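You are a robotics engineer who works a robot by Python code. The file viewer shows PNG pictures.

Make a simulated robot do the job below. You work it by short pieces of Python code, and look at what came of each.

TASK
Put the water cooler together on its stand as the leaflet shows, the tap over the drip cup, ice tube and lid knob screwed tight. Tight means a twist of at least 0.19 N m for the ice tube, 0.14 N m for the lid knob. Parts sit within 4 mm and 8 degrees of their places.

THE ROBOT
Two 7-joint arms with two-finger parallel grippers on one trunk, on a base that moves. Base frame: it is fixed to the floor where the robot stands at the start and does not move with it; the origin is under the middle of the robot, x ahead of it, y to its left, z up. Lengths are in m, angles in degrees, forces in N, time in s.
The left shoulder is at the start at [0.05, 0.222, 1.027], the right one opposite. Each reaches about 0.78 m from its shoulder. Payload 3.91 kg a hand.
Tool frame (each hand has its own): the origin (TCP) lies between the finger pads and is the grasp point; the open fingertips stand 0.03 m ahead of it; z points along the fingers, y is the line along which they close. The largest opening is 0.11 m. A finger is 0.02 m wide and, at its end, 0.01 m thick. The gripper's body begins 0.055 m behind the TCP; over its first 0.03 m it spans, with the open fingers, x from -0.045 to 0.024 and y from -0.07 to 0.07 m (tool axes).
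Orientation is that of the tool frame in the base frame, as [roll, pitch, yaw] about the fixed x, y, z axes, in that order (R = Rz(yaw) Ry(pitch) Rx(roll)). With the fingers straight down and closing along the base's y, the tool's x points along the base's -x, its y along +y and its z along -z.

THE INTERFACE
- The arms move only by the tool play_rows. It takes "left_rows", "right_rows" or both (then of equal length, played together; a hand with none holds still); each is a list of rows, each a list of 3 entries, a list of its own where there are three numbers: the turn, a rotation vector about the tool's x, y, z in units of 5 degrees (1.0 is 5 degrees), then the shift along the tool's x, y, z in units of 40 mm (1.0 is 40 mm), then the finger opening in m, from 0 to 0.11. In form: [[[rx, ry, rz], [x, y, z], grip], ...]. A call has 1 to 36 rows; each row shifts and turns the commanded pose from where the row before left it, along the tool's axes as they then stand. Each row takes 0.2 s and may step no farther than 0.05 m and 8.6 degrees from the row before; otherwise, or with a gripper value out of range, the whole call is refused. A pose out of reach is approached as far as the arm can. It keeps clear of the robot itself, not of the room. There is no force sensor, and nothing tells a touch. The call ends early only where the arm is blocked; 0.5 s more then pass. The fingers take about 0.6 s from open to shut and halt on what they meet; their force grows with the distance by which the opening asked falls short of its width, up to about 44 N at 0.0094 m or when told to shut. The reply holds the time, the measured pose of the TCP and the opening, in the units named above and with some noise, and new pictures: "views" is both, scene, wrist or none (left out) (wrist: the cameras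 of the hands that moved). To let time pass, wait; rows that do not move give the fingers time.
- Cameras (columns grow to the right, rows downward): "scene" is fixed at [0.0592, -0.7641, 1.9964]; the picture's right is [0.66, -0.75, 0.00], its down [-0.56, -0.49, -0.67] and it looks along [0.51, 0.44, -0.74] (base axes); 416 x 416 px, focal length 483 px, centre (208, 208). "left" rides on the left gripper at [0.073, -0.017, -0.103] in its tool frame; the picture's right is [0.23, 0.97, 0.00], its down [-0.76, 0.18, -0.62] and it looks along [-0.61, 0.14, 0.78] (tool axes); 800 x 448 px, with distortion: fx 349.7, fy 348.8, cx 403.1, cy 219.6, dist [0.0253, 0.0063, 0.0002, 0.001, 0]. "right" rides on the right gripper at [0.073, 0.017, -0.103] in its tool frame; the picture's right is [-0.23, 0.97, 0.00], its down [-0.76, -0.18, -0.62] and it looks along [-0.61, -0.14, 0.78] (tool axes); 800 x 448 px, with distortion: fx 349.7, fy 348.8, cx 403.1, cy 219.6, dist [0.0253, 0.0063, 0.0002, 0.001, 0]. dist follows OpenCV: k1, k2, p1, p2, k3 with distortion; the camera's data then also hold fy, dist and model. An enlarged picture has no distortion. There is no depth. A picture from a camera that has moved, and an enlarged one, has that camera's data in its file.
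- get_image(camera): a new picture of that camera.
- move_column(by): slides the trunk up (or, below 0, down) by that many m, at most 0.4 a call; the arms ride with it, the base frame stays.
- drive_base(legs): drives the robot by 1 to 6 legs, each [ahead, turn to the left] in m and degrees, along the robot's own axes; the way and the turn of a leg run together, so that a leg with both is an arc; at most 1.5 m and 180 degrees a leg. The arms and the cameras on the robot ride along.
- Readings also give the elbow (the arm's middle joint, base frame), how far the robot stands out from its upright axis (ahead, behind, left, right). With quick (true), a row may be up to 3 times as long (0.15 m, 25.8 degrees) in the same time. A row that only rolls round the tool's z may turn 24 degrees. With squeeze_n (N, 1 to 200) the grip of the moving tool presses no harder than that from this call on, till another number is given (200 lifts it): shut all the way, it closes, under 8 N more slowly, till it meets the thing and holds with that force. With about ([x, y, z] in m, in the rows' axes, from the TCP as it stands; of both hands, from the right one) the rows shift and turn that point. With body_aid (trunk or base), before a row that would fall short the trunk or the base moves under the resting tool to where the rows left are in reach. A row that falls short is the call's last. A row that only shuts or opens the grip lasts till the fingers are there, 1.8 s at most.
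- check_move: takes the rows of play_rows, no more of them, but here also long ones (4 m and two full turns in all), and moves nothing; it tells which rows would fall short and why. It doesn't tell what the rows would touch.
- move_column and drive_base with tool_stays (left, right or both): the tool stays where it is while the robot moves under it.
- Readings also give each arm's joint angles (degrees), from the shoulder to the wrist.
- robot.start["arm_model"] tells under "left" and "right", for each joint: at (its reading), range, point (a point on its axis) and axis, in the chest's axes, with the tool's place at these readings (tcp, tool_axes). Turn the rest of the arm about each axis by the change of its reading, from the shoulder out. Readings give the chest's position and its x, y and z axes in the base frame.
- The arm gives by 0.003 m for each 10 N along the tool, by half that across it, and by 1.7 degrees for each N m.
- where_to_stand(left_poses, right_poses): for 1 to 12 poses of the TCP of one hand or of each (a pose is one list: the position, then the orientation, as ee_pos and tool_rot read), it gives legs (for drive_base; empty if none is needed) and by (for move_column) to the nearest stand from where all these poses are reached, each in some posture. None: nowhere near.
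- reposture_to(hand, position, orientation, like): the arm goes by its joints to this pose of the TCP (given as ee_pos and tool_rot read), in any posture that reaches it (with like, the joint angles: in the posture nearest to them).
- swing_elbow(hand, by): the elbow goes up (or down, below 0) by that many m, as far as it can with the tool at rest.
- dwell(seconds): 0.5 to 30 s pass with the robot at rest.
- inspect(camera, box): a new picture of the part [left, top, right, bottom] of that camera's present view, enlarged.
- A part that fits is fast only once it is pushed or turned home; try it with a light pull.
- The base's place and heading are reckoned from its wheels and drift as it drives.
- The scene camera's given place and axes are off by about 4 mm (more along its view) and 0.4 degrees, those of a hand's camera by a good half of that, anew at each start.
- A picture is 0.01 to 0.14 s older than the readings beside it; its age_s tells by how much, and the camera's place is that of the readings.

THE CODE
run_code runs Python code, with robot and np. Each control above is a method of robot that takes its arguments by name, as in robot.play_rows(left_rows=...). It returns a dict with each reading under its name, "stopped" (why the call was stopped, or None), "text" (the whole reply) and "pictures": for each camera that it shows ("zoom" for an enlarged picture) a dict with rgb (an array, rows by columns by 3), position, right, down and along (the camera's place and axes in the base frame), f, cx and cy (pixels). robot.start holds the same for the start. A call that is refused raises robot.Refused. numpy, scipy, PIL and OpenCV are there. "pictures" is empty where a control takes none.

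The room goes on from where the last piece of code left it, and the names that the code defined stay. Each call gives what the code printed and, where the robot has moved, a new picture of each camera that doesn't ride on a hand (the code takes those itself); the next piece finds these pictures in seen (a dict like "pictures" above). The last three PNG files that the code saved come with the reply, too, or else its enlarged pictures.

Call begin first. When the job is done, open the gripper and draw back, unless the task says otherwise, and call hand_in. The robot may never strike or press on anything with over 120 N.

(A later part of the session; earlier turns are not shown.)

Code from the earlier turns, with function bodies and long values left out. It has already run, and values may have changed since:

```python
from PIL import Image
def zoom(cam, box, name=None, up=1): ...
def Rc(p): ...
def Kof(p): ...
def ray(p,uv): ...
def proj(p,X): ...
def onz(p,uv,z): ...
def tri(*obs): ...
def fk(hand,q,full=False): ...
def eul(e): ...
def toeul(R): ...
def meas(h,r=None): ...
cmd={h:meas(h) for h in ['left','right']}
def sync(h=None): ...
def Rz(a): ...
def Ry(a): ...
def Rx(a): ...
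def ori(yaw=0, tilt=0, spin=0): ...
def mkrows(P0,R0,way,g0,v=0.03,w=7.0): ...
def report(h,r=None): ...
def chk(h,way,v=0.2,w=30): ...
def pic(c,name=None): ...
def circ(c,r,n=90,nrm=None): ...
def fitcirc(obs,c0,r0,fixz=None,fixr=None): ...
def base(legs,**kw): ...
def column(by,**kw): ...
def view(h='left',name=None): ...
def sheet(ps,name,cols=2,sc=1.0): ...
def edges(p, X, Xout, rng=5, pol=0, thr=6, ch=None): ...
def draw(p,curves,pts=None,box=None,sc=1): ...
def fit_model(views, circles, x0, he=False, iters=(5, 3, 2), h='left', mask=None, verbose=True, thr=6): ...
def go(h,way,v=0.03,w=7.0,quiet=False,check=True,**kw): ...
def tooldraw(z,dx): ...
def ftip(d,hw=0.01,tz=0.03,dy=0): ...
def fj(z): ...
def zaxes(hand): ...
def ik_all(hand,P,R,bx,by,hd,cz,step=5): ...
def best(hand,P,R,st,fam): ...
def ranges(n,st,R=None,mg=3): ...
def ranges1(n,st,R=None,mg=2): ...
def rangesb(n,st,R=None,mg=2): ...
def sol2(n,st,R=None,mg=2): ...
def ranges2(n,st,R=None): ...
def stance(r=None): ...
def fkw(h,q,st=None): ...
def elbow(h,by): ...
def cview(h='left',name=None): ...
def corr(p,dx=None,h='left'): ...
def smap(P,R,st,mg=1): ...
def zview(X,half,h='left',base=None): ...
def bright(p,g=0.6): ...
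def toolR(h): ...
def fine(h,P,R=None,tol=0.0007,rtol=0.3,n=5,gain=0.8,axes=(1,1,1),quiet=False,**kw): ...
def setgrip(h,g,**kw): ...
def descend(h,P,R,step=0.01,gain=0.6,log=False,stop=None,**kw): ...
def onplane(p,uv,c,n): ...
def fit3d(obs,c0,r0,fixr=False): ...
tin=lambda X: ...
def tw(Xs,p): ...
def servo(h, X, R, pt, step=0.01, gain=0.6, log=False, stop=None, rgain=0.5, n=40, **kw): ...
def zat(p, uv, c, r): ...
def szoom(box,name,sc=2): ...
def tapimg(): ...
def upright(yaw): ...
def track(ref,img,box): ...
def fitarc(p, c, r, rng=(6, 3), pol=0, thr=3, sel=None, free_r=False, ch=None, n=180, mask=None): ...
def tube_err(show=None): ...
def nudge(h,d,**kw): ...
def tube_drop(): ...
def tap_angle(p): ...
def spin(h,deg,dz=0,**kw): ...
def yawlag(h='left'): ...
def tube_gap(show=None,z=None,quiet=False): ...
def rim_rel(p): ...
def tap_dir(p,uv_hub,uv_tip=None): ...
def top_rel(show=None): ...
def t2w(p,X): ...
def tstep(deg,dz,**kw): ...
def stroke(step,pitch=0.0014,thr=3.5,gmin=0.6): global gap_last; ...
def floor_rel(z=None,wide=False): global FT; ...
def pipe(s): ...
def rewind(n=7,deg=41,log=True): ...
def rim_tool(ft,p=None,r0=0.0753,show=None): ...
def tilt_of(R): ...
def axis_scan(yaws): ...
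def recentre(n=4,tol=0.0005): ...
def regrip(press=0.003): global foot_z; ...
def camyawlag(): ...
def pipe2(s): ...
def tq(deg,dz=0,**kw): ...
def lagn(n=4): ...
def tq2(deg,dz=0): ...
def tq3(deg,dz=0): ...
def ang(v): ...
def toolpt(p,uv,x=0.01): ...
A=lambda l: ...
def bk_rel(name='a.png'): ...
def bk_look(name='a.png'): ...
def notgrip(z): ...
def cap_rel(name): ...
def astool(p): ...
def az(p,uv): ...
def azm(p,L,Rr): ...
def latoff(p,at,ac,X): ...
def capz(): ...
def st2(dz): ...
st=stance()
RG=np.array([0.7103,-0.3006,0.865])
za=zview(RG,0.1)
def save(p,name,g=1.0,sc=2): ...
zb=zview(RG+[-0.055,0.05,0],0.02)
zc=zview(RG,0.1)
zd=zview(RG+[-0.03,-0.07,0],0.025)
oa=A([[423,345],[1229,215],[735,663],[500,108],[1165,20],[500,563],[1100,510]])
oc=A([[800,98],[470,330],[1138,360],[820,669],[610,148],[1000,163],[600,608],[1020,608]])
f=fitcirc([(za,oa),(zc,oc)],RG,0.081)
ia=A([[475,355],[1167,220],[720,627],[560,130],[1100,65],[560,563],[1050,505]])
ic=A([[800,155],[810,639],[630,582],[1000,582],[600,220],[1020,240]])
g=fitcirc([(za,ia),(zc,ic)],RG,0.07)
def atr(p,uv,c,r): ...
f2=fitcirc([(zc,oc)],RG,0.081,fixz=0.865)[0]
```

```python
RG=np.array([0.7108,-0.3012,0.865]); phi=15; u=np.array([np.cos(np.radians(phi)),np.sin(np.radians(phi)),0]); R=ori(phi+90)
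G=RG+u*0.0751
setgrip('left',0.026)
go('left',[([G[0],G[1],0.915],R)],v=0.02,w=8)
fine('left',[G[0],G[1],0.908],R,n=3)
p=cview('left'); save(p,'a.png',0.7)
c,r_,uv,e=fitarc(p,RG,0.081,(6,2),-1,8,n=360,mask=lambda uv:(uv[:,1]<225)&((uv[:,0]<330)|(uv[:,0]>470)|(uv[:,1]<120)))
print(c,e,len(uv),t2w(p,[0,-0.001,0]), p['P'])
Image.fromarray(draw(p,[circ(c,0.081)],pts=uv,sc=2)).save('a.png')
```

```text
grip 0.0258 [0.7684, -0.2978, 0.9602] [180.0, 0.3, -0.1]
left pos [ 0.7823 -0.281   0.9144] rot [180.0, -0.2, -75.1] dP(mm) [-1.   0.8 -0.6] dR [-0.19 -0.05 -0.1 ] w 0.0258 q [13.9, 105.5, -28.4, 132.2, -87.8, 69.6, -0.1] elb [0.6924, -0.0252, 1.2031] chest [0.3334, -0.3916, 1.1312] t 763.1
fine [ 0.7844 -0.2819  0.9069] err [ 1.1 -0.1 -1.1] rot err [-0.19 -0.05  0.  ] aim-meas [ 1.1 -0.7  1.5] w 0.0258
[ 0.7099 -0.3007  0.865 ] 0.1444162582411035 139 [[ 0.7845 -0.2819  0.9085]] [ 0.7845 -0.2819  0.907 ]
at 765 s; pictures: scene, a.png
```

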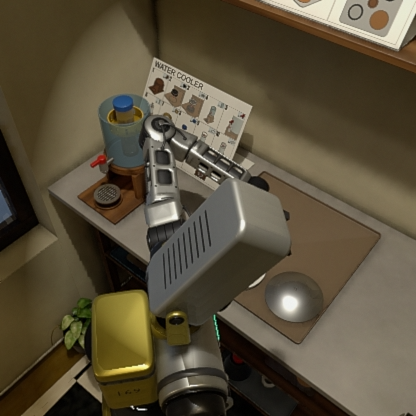

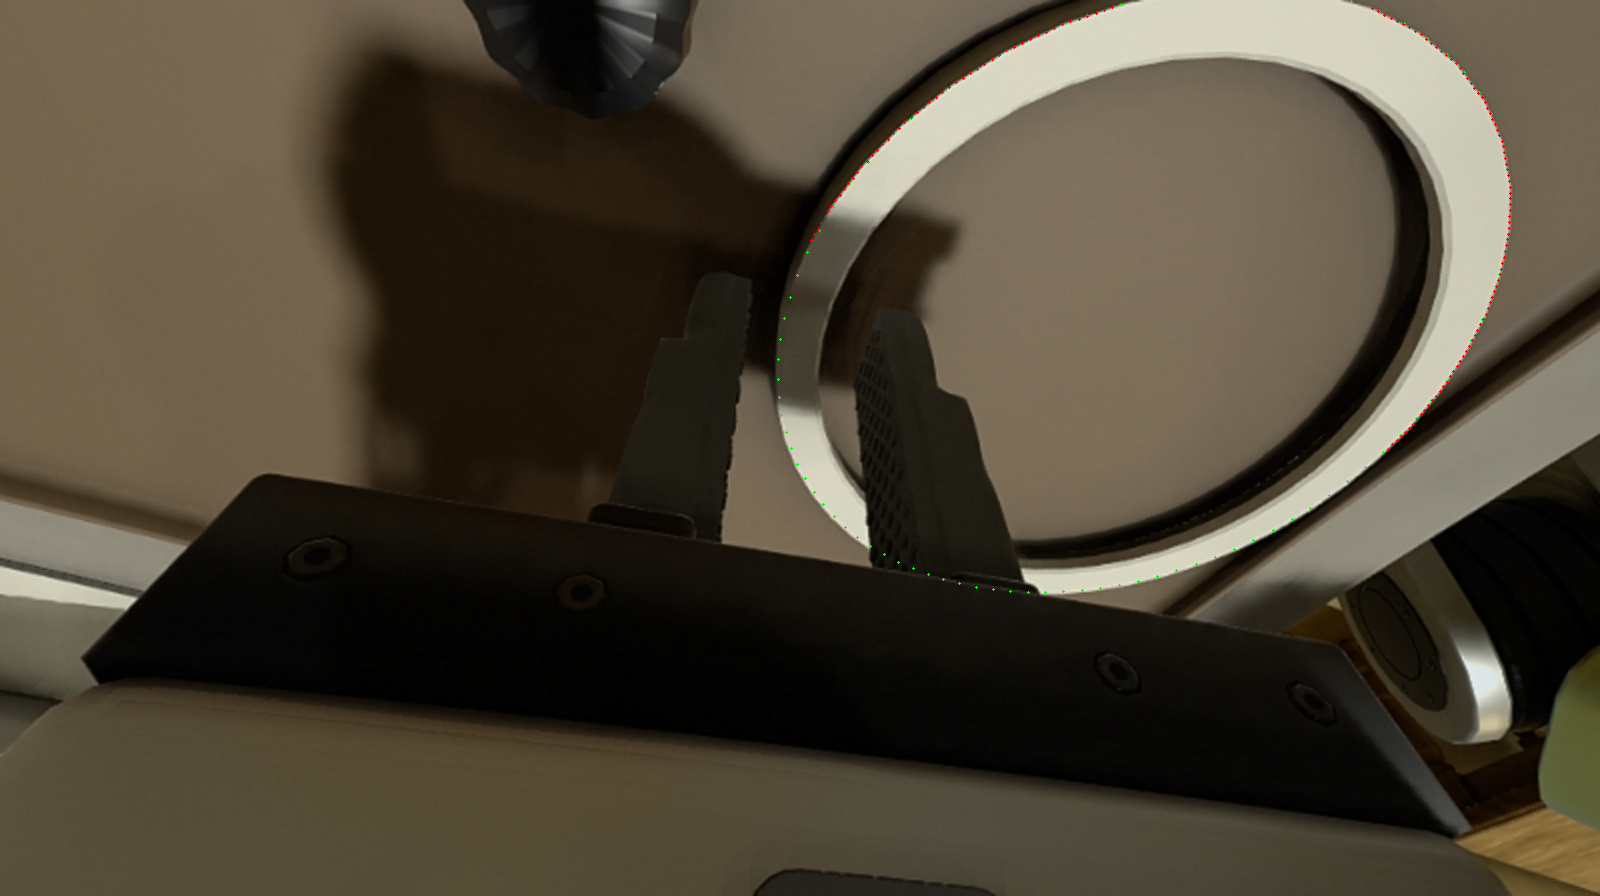

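```python
t_=np.array([-u[1],u[0],0])
nudge('left',-0.0013*u+0.0008*t_)
for dz in (-0.007,-0.007,-0.005,-0.002):
    nudge('left',[0,0,dz]); P,_=meas('left'); print(P,np.round((P-cmd['left'][0])*1000,1))
p0=cview('left')
setgrip('left',0.016); setgrip('left',0.002)
p1=cview('left'); save(p1,'a.png',0.7)
P,R=cmd['left']; go('left',[(P+[0,0,0.015],R)],v=0.005)
p2=cview('left'); save(p2,'b.png',0.7)
def ring_tool(p,c0=(0,0.075,0.0215),name=None):
    q=astool(p); c0=np.array(c0,float)
    msk=lambda uv:(uv[:,1]<270)&((uv[:,0]<365)|(uv[:,0]>480)|(uv[:,1]<130))
    uv,idx=edges(q,circ(c0,0.081,360),circ(c0,0.082,360),8,-1,10); uv=uv[msk(uv)]
    x=fit3d([(q,uv)],c0,0.081,fixr=True); return x,uv
for p in (p0,p1,p2): x,uv=ring_tool(p)
```

```text
[ 0.7813 -0.2823  0.9   ] [-2.8 -0.1 -1.4]
[ 0.7829 -0.2805  0.8947] [-1.2  1.7  0.3]
[ 0.7831 -0.2811  0.8879] [-1.   1.1 -1.5]
[ 0.7833 -0.2817  0.886 ] [-0.8  0.5 -1.4]
grip 0.0158 [0.7833, -0.2817, 0.8859] [180.0, -0.2, -75.0]
grip 0.0097 [0.7834, -0.2817, 0.8859] [180.0, -0.2, -75.0]
left pos [ 0.7835 -0.2816  0.9014] rot [180.0, -0.1, -75.0] dP(mm) [-0.6  0.6 -1. ] dR [-0.1  -0.03 -0.  ] w 0.0097 q [12.4, 103.6, -28.7, 131.8, -90.5, 69.2, 1.0] elb [0.6959, -0.0253, 1.1933] chest [0.3334, -0.3916, 1.1312] t 771.3
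centre [-0.0008  0.0748  0.0215] r 0.0810 lean deg [-0.08 -0.  ] rms mm 0.06
centre [0.0008 0.0746 0.0212] r 0.0810 lean deg [0.01 0.19] rms mm 0.06
centre [0.0009 0.0746 0.0213] r 0.0810 lean deg [0.04 0.2 ] rms mm 0.06
at 772 s; pictures: scene, a.png, b.png
```

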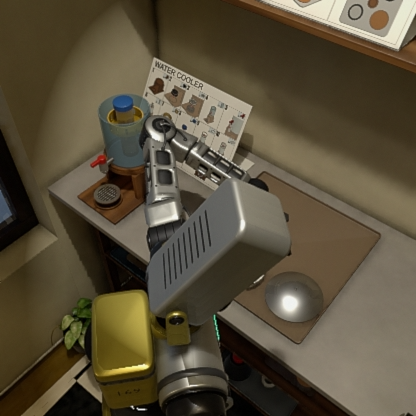

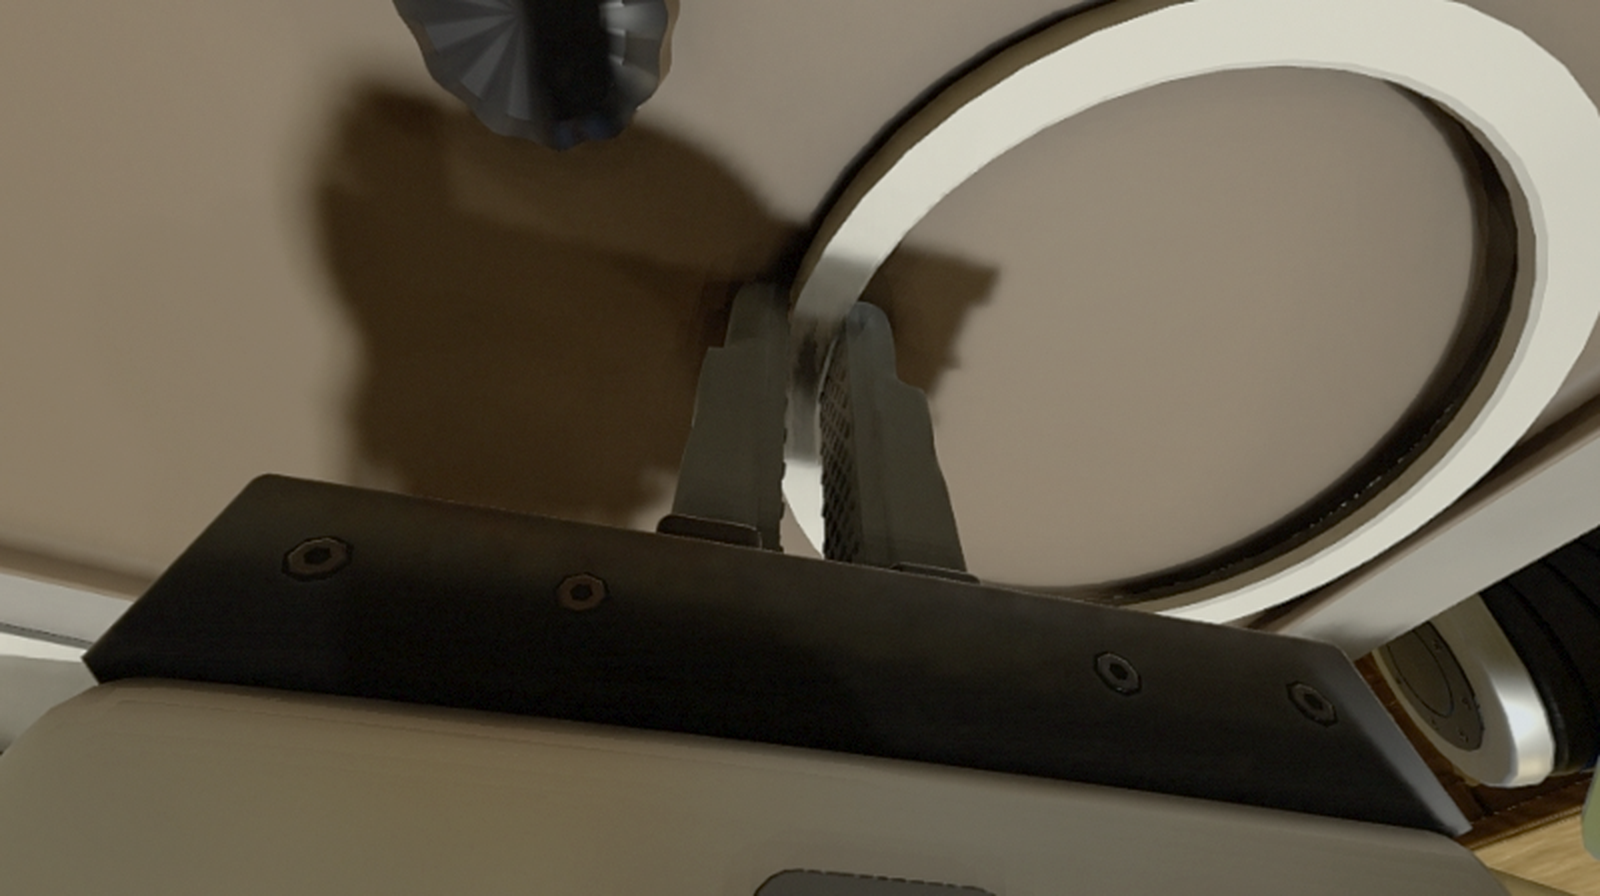

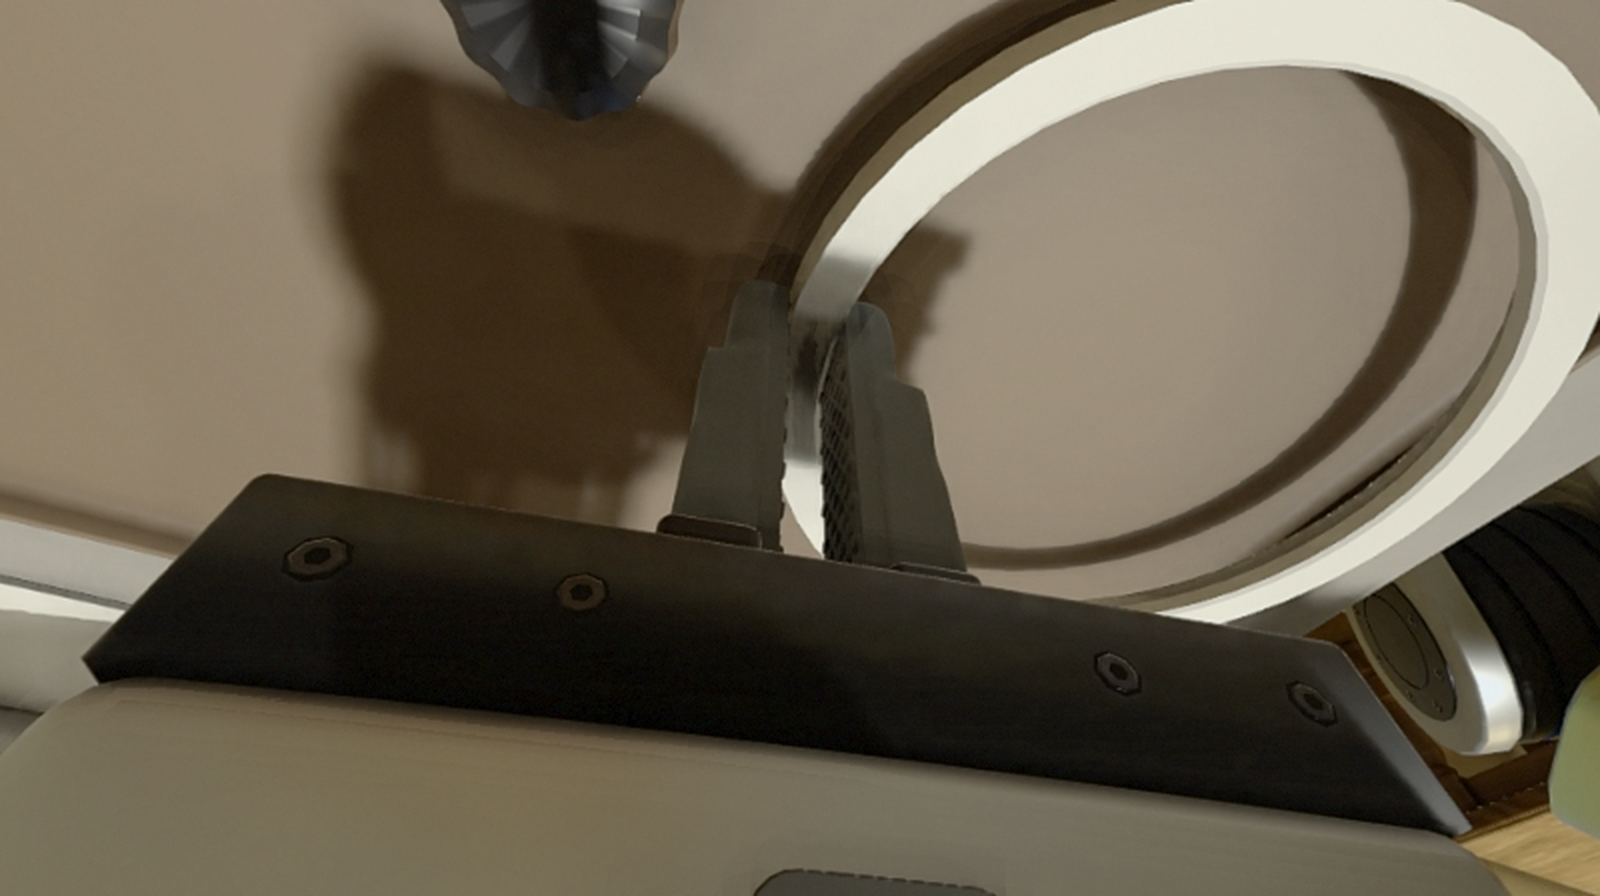

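```python
ringT=np.array([0.0009,0.0746,0.0213])
go('left',[([0.79,-0.275,0.96],ori(105)),([0.83,-0.25,1.03],ori(150))],v=0.02,w=5)
r=column(0.10)
r=base([[0,17.3]])
report('left')
st=stance(); TK=np.array([0.7562,0.1722])
for yaw in (290,305,320):
    R=ori(yaw); P=np.r_[TK,1.15]-R@ringT
    print(yaw,P,smap(P,R,st),smap(P+[0,0,0.06],R,st))
R=ori(315); P=np.r_[TK,1.15]-R@ringT
way=[([0.77,-0.05,1.20],ori(200)),([0.75,-0.02,1.235],ori(270)),(P+[0,0,0.06],R)]
chk('left',way+[(P,R)])
```

```text
left pos [ 0.8266 -0.2489  1.03  ] rot [-179.9, 0.0, -30.1] dP(mm) [-3.4  1.1  0. ] dR [ 0.09 -0.05 -0.1 ] w 0.0097 q [20.3, 119.2, -20.5, 119.8, -65.1, 78.7, 25.7] elb [0.6522, -0.0239, 1.2674] chest [0.3334, -0.3916, 1.1312] t 774.6
None [0.3331, -0.3919, 1.2303] [-0.473, 0.01] 776.4
None [0.3334, -0.3927, -21.7] [0.333, -0.3916, 1.2303] 778.0 [0.393, 0.293, 0.553, 0.558]
left pos [ 0.7637 -0.1115  1.13  ] rot [-179.9, -0.2, -12.8] dP(mm) [0. 0. 0.] dR [0. 0. 0.] w 0.0097 q [20.0, 119.9, -20.9, 120.0, -64.8, 77.9, 25.7] elb [0.5291, 0.0518, 1.3704] chest [0.333, -0.3916, 1.2303] t 778.0
290 [0.6864 0.1458 1.1713] ...............|....011233321.. ...............|.....0122320...
305 [0.6956 0.1287 1.1713] ...............|....012234320.. ...............|.....0112320...
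320 [0.7089 0.1145 1.1713] ...............|....012234321.. ...............|.....0123320...
every row is in reach
at 778 s; pictures: scene
```

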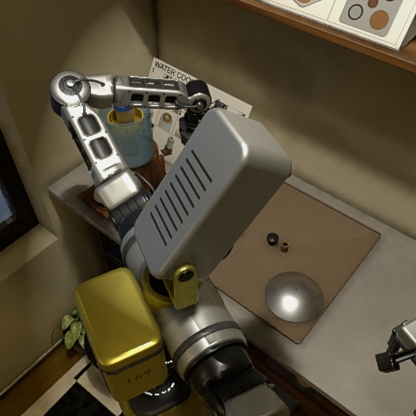

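```python
go('left',way,v=0.02,w=6)
Pr=P.copy()
fine('left',Pr+[0,0,0.055],R,n=2)
p=cview('left'); save(p,'a.png',0.8); ring_tool(p)
s=szoom([90,75,170,155],'b.png',2)
```

```text
left pos [0.7041 0.1208 1.2323] rot [-179.9, -0.1, 135.0] dP(mm) [0. 2. 1.] dR [-0.    0.14  0.  ] w 0.0097 q [39.9, 136.6, -48.5, 88.1, -56.3, 93.0, 122.2] elb [0.4293, 0.044, 1.3972] chest [0.3331, -0.3919, 1.2301] t 783.8
fine [0.7028 0.1173 1.2266] err [-1.3 -1.5  0.3] rot err [ 0.07  0.07 -0.1 ] aim-meas [ 0.7 -0.1  0.1] w 0.0097
centre [0.0008 0.0744 0.0212] r 0.0810 lean deg [0.32 0.58] rms mm 0.08
at 785 s; pictures: scene, a.png, b.png
```

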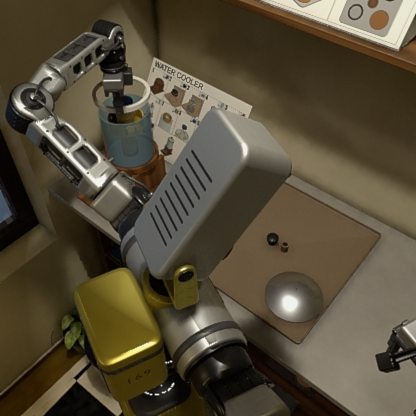

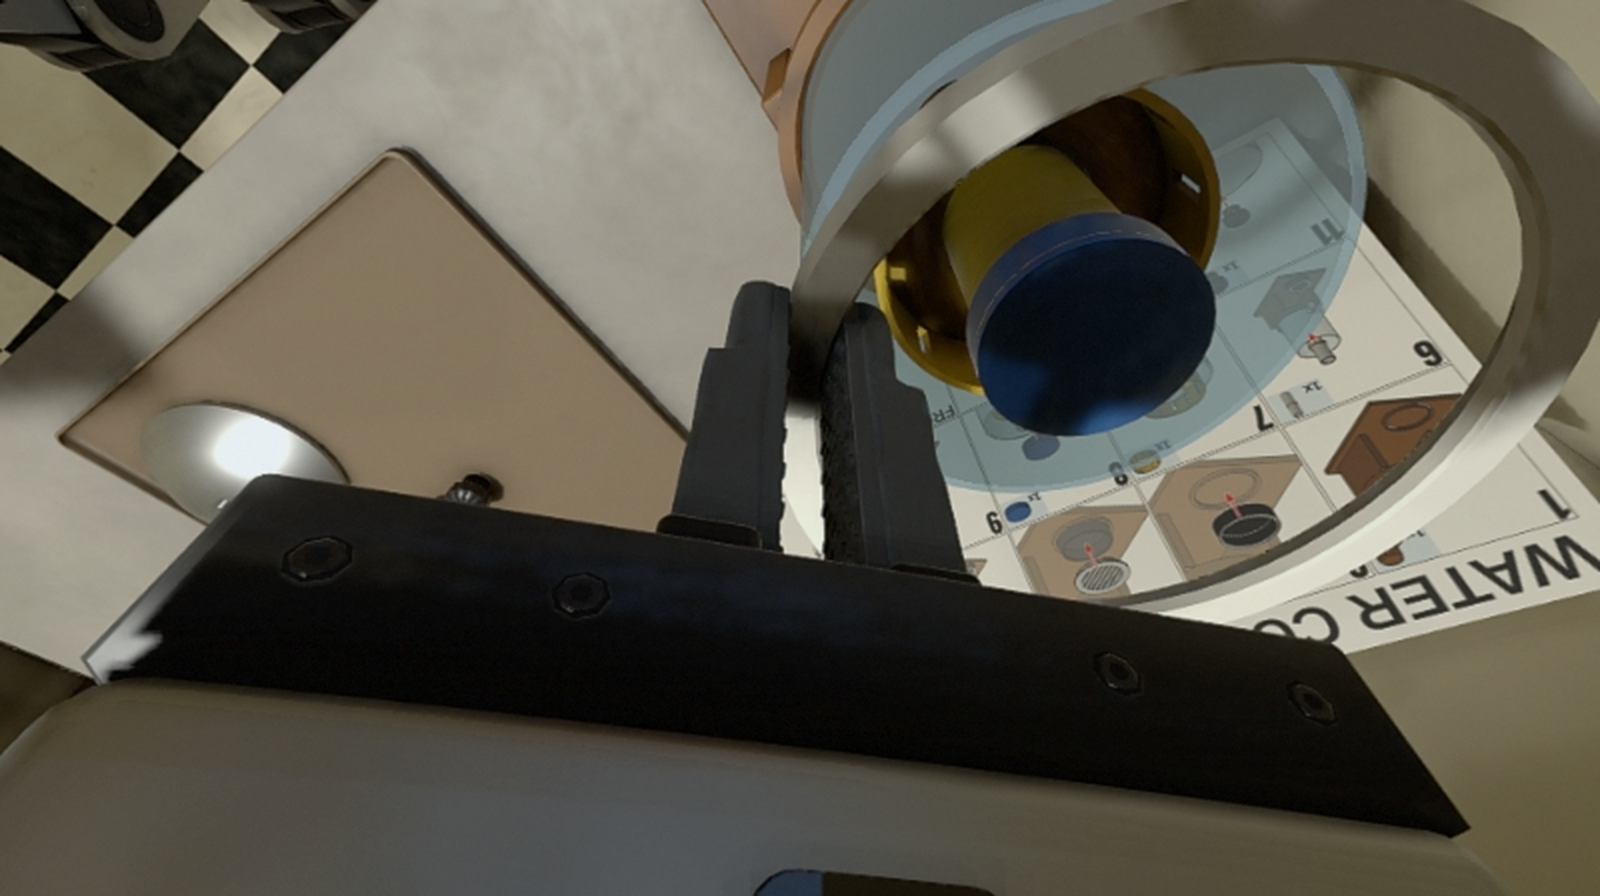

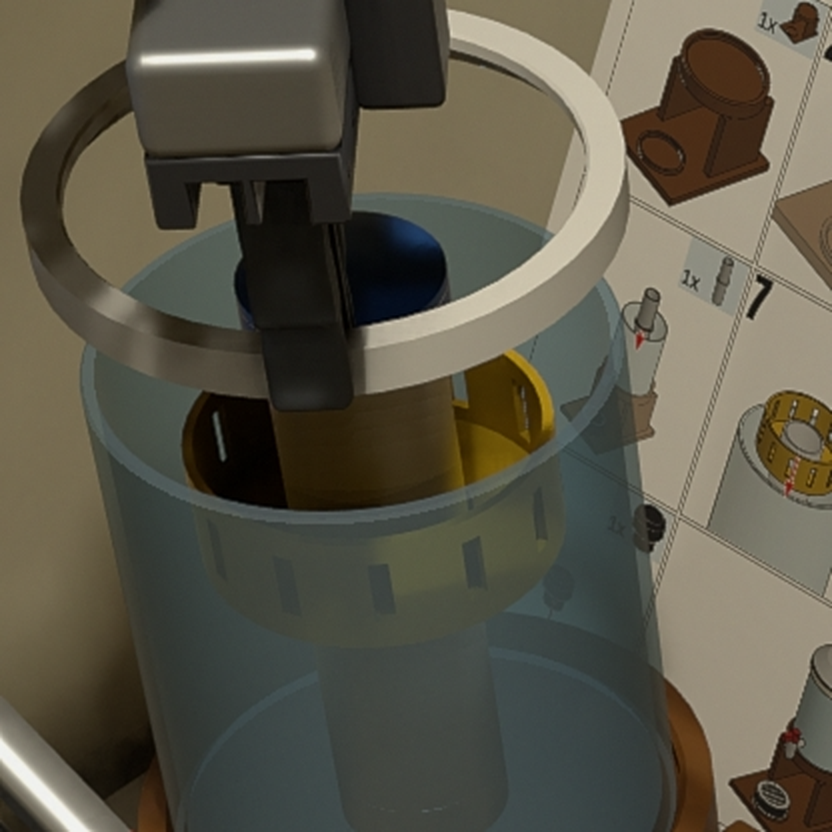

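```python
p55=p
descend('left',[Pr[0],Pr[1],1.19],R,step=0.02,gain=0.5)
p=cview('left'); 
rw=t2w(p,ringT)[0]; print('ring',rw,p['P'])
im=draw(dict(p,rgb=(255*(p['rgb']/255.)**0.8).astype(np.uint8)),[circ([TK[0],TK[1],1.145],0.0753),circ([TK[0],TK[1],1.145],0.0715),circ([TK[0],TK[1],1.174],0.029)],box=[370,0,800,330],sc=3); Image.fromarray(im).save('a.png')
BXR=[90,85,160,155]; s=szoom(BXR,'b.png',2)
```

```text
ring [0.7576 0.1701 1.1684] [0.7036 0.1186 1.1895]
at 787 s; pictures: scene, a.png, b.png
```

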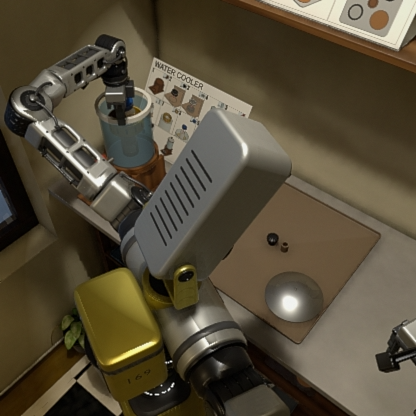

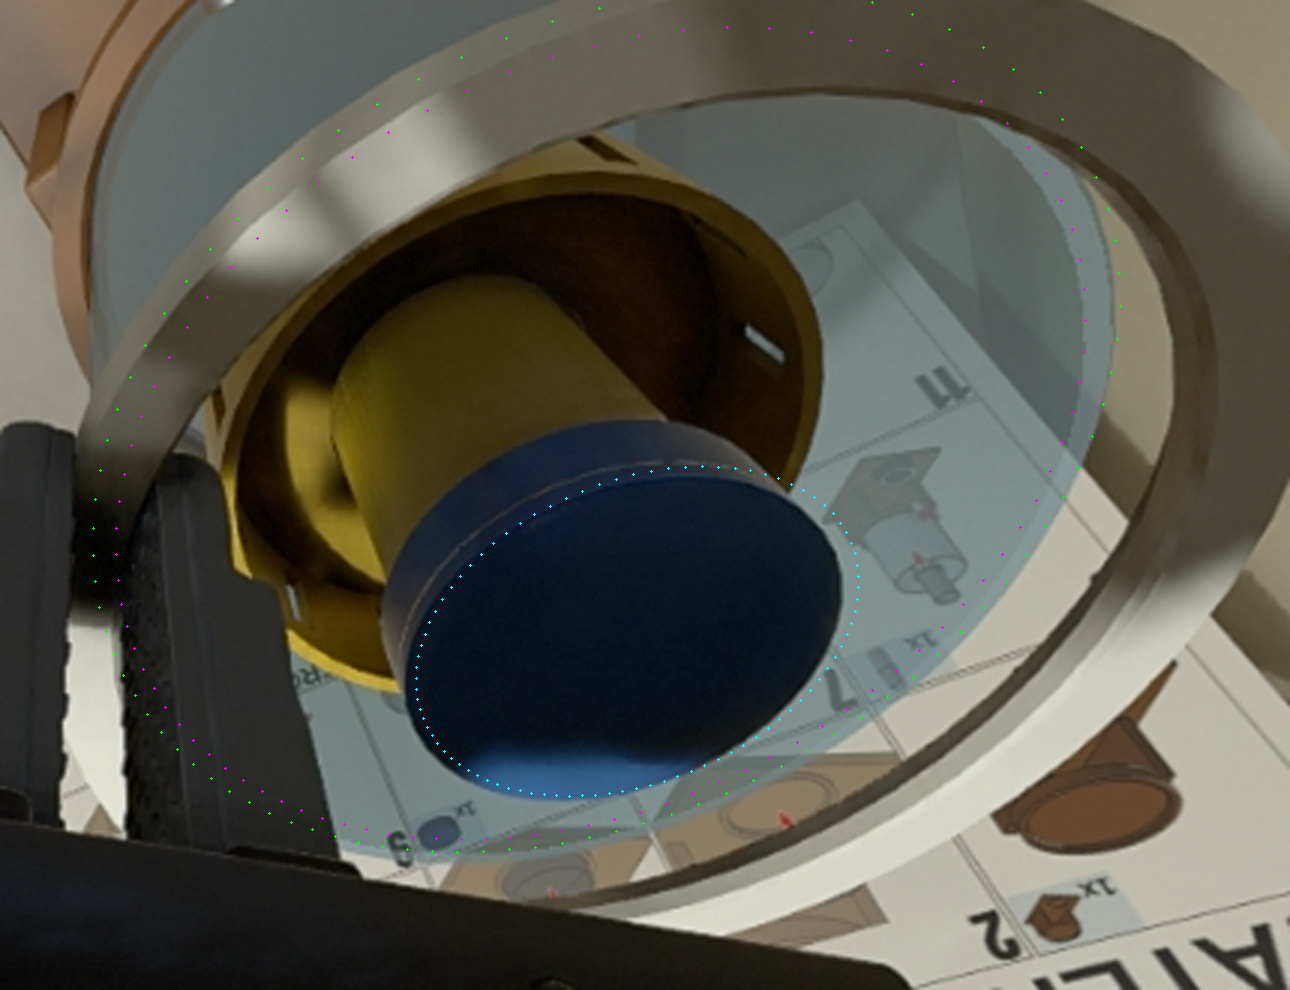

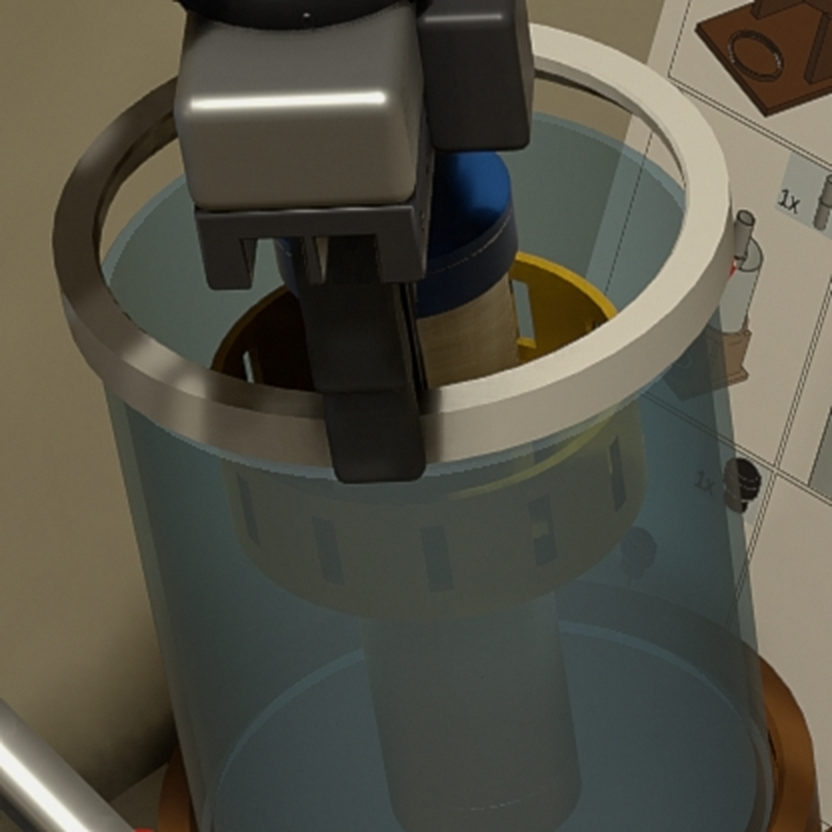

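```python
H=lambda l:(np.array(l,float)+0.5)/3-0.5+[370,0]
def ringoff(p,s,sp):
    rw=t2w(p,ringT)[0]
    z=corr(zoom('left',[470,20,770,300]),h='left'); z['position']=p['position']; z['right'],z['down'],z['along']=p['right'],p['down'],p['along']
    return z,rw
z,rw=ringoff(p,s,None); save(z,'a.png',0.8)
at=azm(s,A([[106,395],[163,660]]),A([[722,330],[757,640]])); ac=azm(s,A([[54,250],[62,295]]),A([[730,190],[734,235]]))
n1,o1,D=latoff(s,at[0],ac[0],[0.756,0.172,1.15]); print(n1,o1*1000,'r',D*np.sin(at[1]),D*np.sin(ac[1]),at[2:],ac[2:])
```

```text
[-0.7988  0.6017] -0.11615540730144981 r 0.07471433589156423 0.08001938787611677 (array([ 0.  , -0.03]), array([-7.34, -7.37])) (array([0.  , 0.02]), array([-7.86, -7.85]))
at 787 s; pictures: a.png
```

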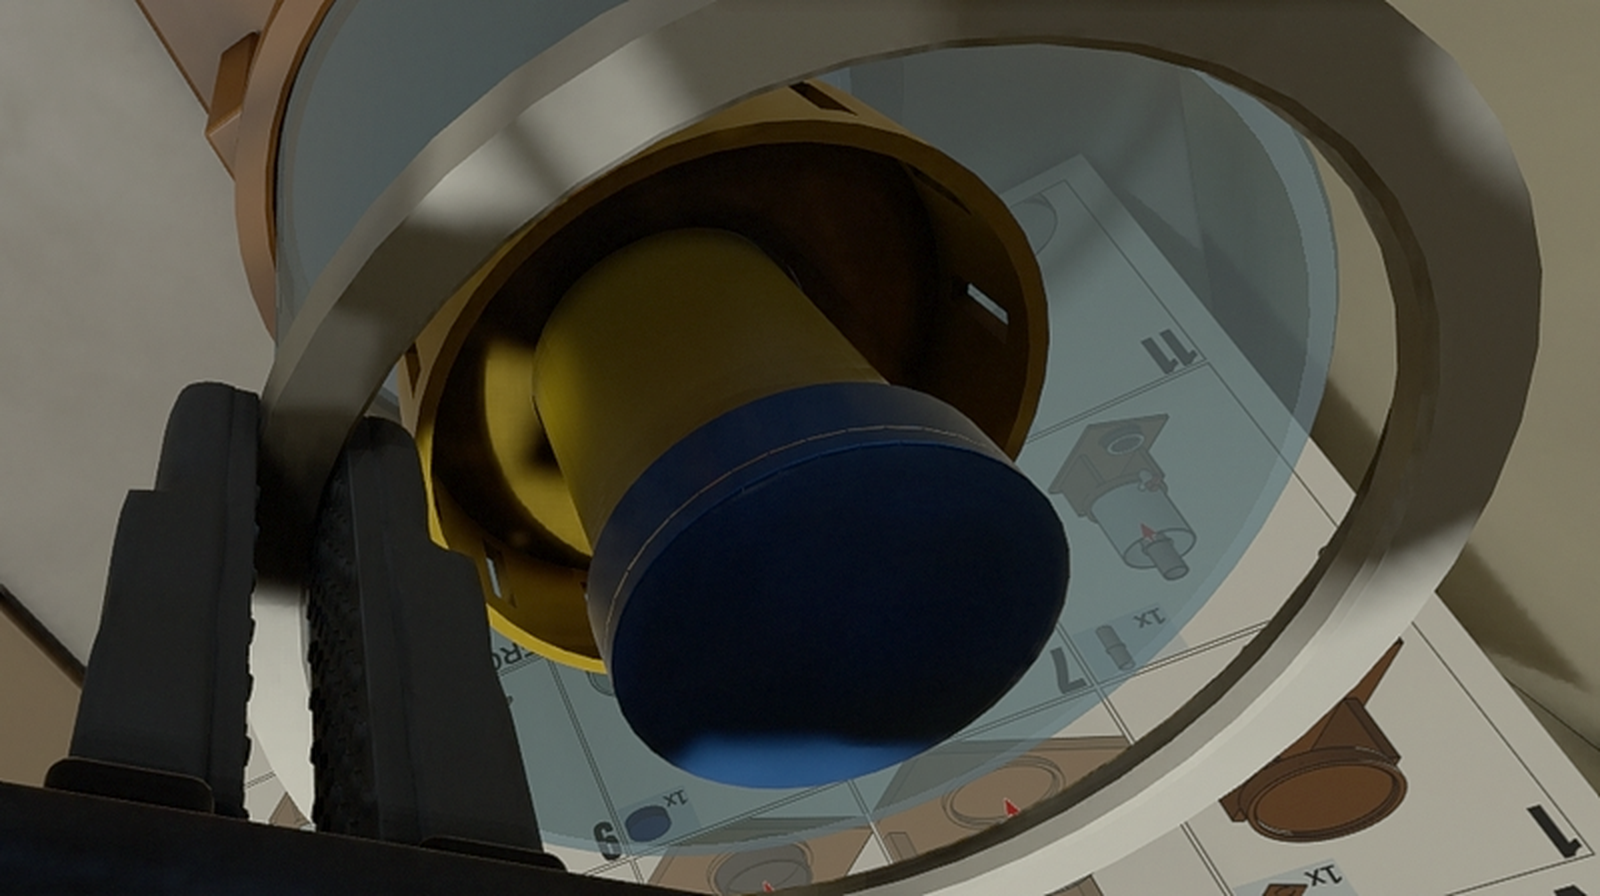

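```python
rp=A([[1338,270],[1315,160],[1322,395],[1270,520],[1200,620],[1080,722],[870,821],[670,856],[560,848]])
for zz in (1.143,1.145,1.147): print('rim',fitcirc([(z,rp)],[0.756,0.172,zz],0.0753,fixz=zz),fitcirc([(z,rp)],[0.756,0.172,zz],0.0753,fixz=zz,fixr=0.0753)[0][:2])
op=A([[1541,275],[1505,480],[1452,57],[1400,640],[1260,757],[1050,865]]); ip=A([[1000,47],[800,82],[600,178],[450,300]])
print('ring',rw); 
for zz in (rw[2]-0.001,rw[2],rw[2]+0.001): print(fitcirc([(z,np.r_[op,A([[600,75],[450,170],[340,290]])])],rw,0.081,fixz=zz))
at=azm(z,A([[545,425],[585,548]]),A([[800,285],[880,377]])); ac=np.arctan2(*(rw-z['position'])[[1,0]])
n2,o2,D=latoff(z,at[0],ac,rw); print(n2,o2*1000,'r',D*np.sin(at[1]),at[2:])
print('move',np.linalg.solve(np.array([n1,n2]),[o1,o2])*1000)
Image.fromarray(draw(z,[circ(rw,0.081),circ(rw,0.0698),circ(rw-[0,0,0.0115],0.081)],sc=2)).save('a.png')
```

```text
rim (array([0.7617, 0.1715, 1.143 , 0.0769]), np.float64(0.0005492055095500117)) [0.7635 0.1725]
rim (array([0.76  , 0.1713, 1.145 , 0.0759]), np.float64(0.0005418002272676838)) [0.7607 0.1717]
rim (array([0.7584, 0.1711, 1.147 , 0.0748]), np.float64(0.0005343949449433457)) [0.7578 0.1708]
ring [0.7576 0.1701 1.1684]
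(array([0.7564, 0.1737, 1.1674, 0.0797]), np.float64(0.001635187759119177))
(array([0.7554, 0.1735, 1.1684, 0.0791]), np.float64(0.0016219888595452316))
(array([0.7545, 0.1734, 1.1694, 0.0785]), np.float64(0.0016087899585552155))
[-0.1102  0.9939] 0.3416956998362733 r 0.025403583631687845 (array([ 0.  , -0.54]), array([24.6 , 24.22]))
move [0.4412 0.3927]
at 787 s; pictures: a.png
```

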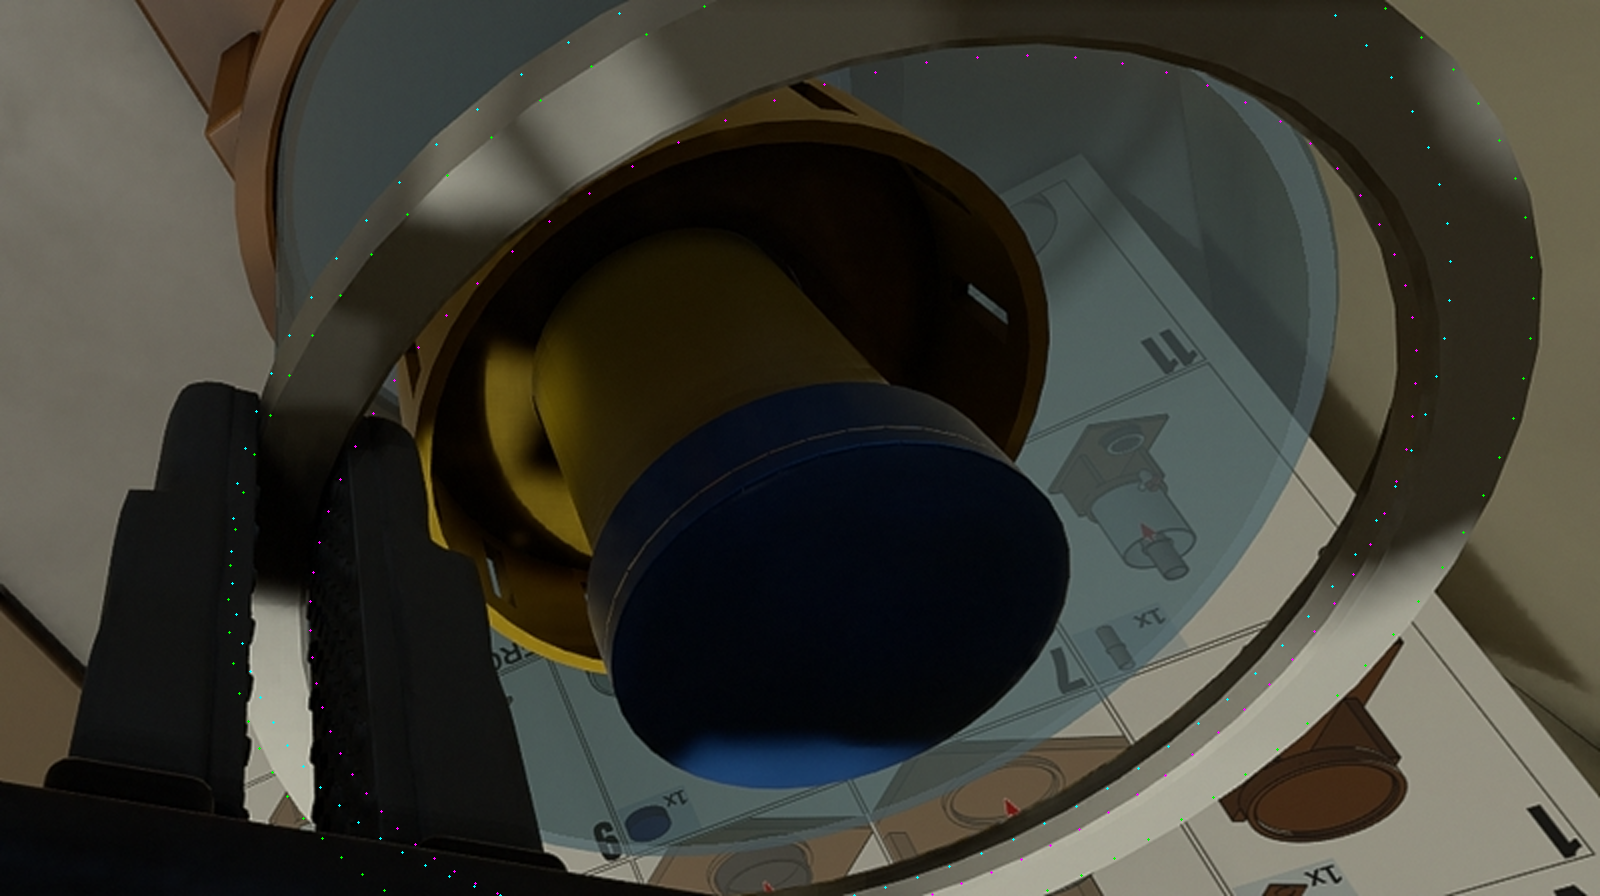

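```python
nudge('left',[0.0003,0.0004,-0.006])
pr0=cview('left'); s0=szoom(BXR,None)
def rstep(dz,d=(0,0)):
    nudge('left',[d[0],d[1],dz]); q=cview('left'); P=q['P']; lag=(P-cmd['left'][0])*1000; s=szoom(BXR,None)
    print('aim %.4f'%cmd['left'][0][2],P,np.round(lag,1),'rot',np.round(yawlag(),2),'ring far in hand px',np.round(track(pr0['rgb'],q['rgb'],[660,270,740,300])[0],1),
      'scene L',np.round(track(s0['rgb'],s['rgb'],[20,110,60,180])[0],1),'R',np.round(track(s0['rgb'],s['rgb'],[320,60,375,150])[0],1),'tank',np.round(track(s0['rgb'],s['rgb'],[190,255,290,305])[0],1))
    return lag[2],q,s
for i in range(10):
    l,q,s=rstep(-0.002)
    if l>2.5: break
save(q,'a.png',0.8); save(s,'b.png')
```

```text
aim 1.1821 [0.7039 0.1192 1.1805] [-0.5  1.  -1.6] rot [ 0.06  0.2  -0.26] ring far in hand px [1.  1.2] scene L [0.9 3.5] R [0.6 3.1] tank [-0.   0.2]
aim 1.1801 [0.7039 0.1183 1.1793] [-0.5  0.1 -0.8] rot [ 0.06  0.2  -0.26] ring far in hand px [2.8 3.1] scene L [1.4 6.5] R [0.7 6.3] tank [-0.1  2.4]
aim 1.1781 [0.7029 0.119  1.1764] [-1.5  0.8 -1.7] rot [ 0.06  0.2  -0.26] ring far in hand px [4.8 5.1] scene L [ 2.4 10.2] R [ 1.2 10.4] tank [0.5 6.3]
aim 1.1761 [0.705  0.1184 1.1751] [ 0.6  0.2 -1. ] rot [-0.01  0.27 -0.26] ring far in hand px [7.2 7.5] scene L [ 4.1 14.5] R [ 2.1 14.4] tank [ 1.1 10.1]
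aim 1.1741 [0.7042 0.1187 1.1745] [-0.2  0.5  0.4] rot [ 0.06  0.2  -0.26] ring far in hand px [7.  8.1] scene L [ 4.5 17.2] R [ 2.3 16.5] tank [ 14.7 -99. ]
aim 1.1721 [0.7041 0.1186 1.1744] [-0.3  0.4  2.3] rot [ 0.13  0.13 -0.26] ring far in hand px [6.  7.3] scene L [ 4.4 16.6] R [ 2.2 16.2] tank [ 14.7 -99. ]
aim 1.1701 [0.7039 0.1183 1.1744] [-0.5  0.1  4.3] rot [ 0.41 -0.01 -0.16] ring far in hand px [4.3 6.1] scene L [ 4.2 16.5] R [ 2.2 16. ] tank [ 15.  -98.8]
at 796 s; pictures: scene, a.png, b.png
```

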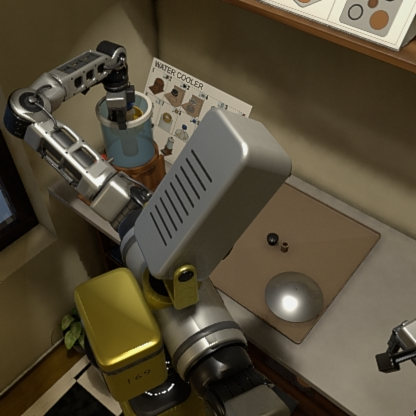

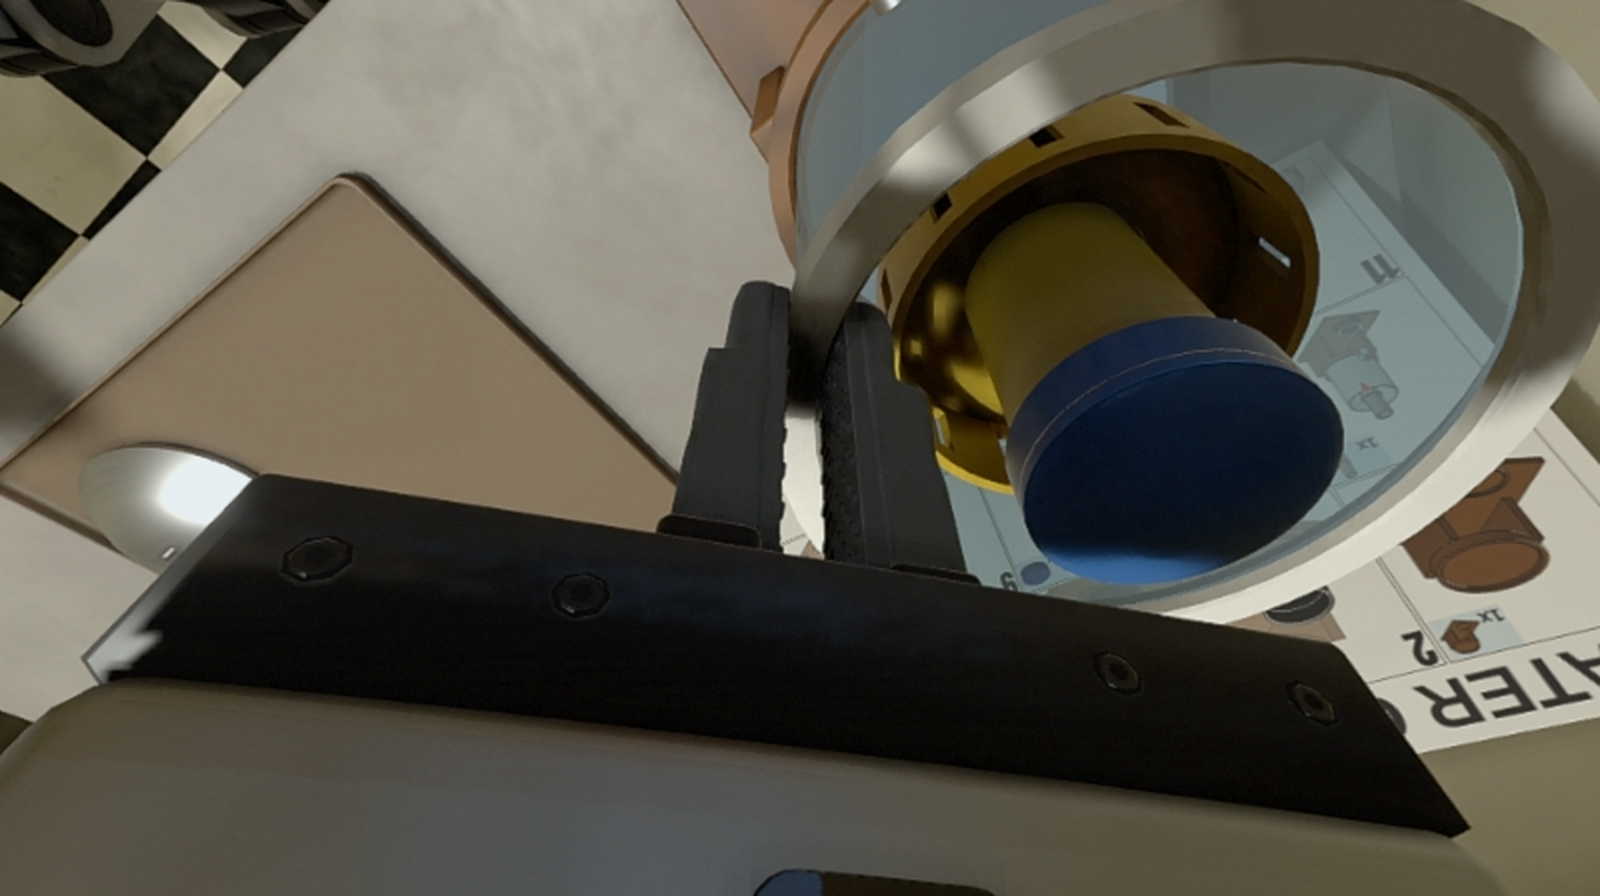

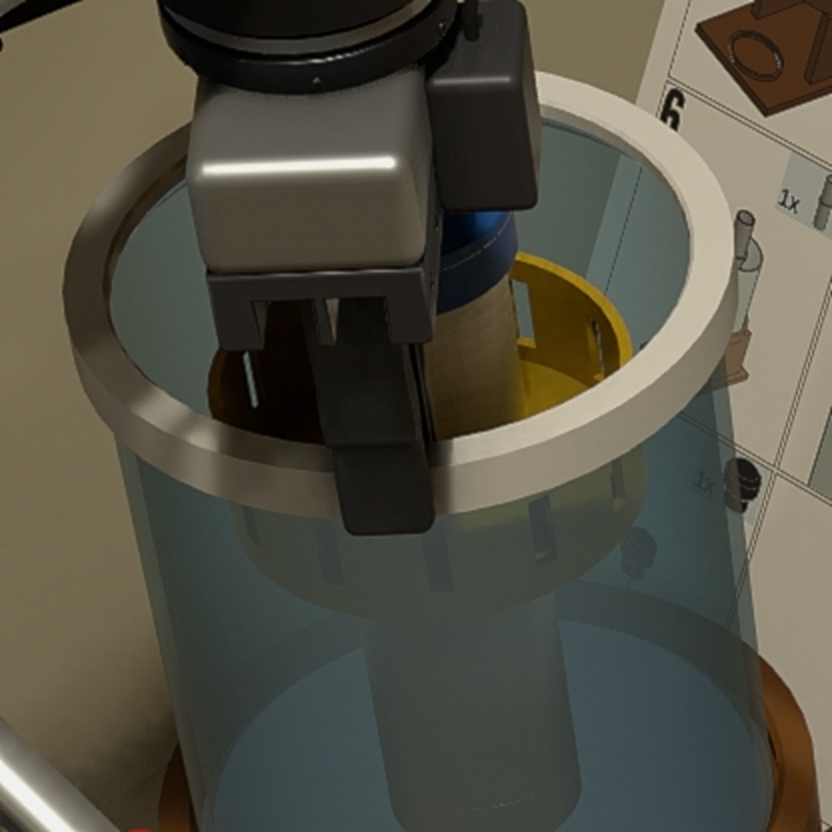

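```python
z1=corr(zoom('left',[660,150,790,290]),h='left'); save(z1,'a.png',0.7)
for i in range(2): l,q,s=rstep(-0.002)
z2=corr(zoom('left',[660,150,790,290]),h='left'); save(z2,'b.png',0.7)
s=szoom([128,88,158,118],'c.png',2)
```

```text
aim 1.1681 [0.7037 0.1182 1.1744] [-0.7  0.   6.3] rot [ 0.34 -0.23 -0.16] ring far in hand px [4.2 5.6] scene L [ 4.  16.8] R [ 2.  15.8] tank [ 13.7 -98.3]
aim 1.1661 [0.7048 0.1178 1.1731] [ 0.4 -0.4  7. ] rot [ 0.48 -0.37 -0.16] ring far in hand px [2.3 5.1] scene L [ 3.7 16.8] R [ 1.8 15.4] tank [ 13.3 -98. ]
at 798 s; pictures: scene, a.png, b.png, c.png
```

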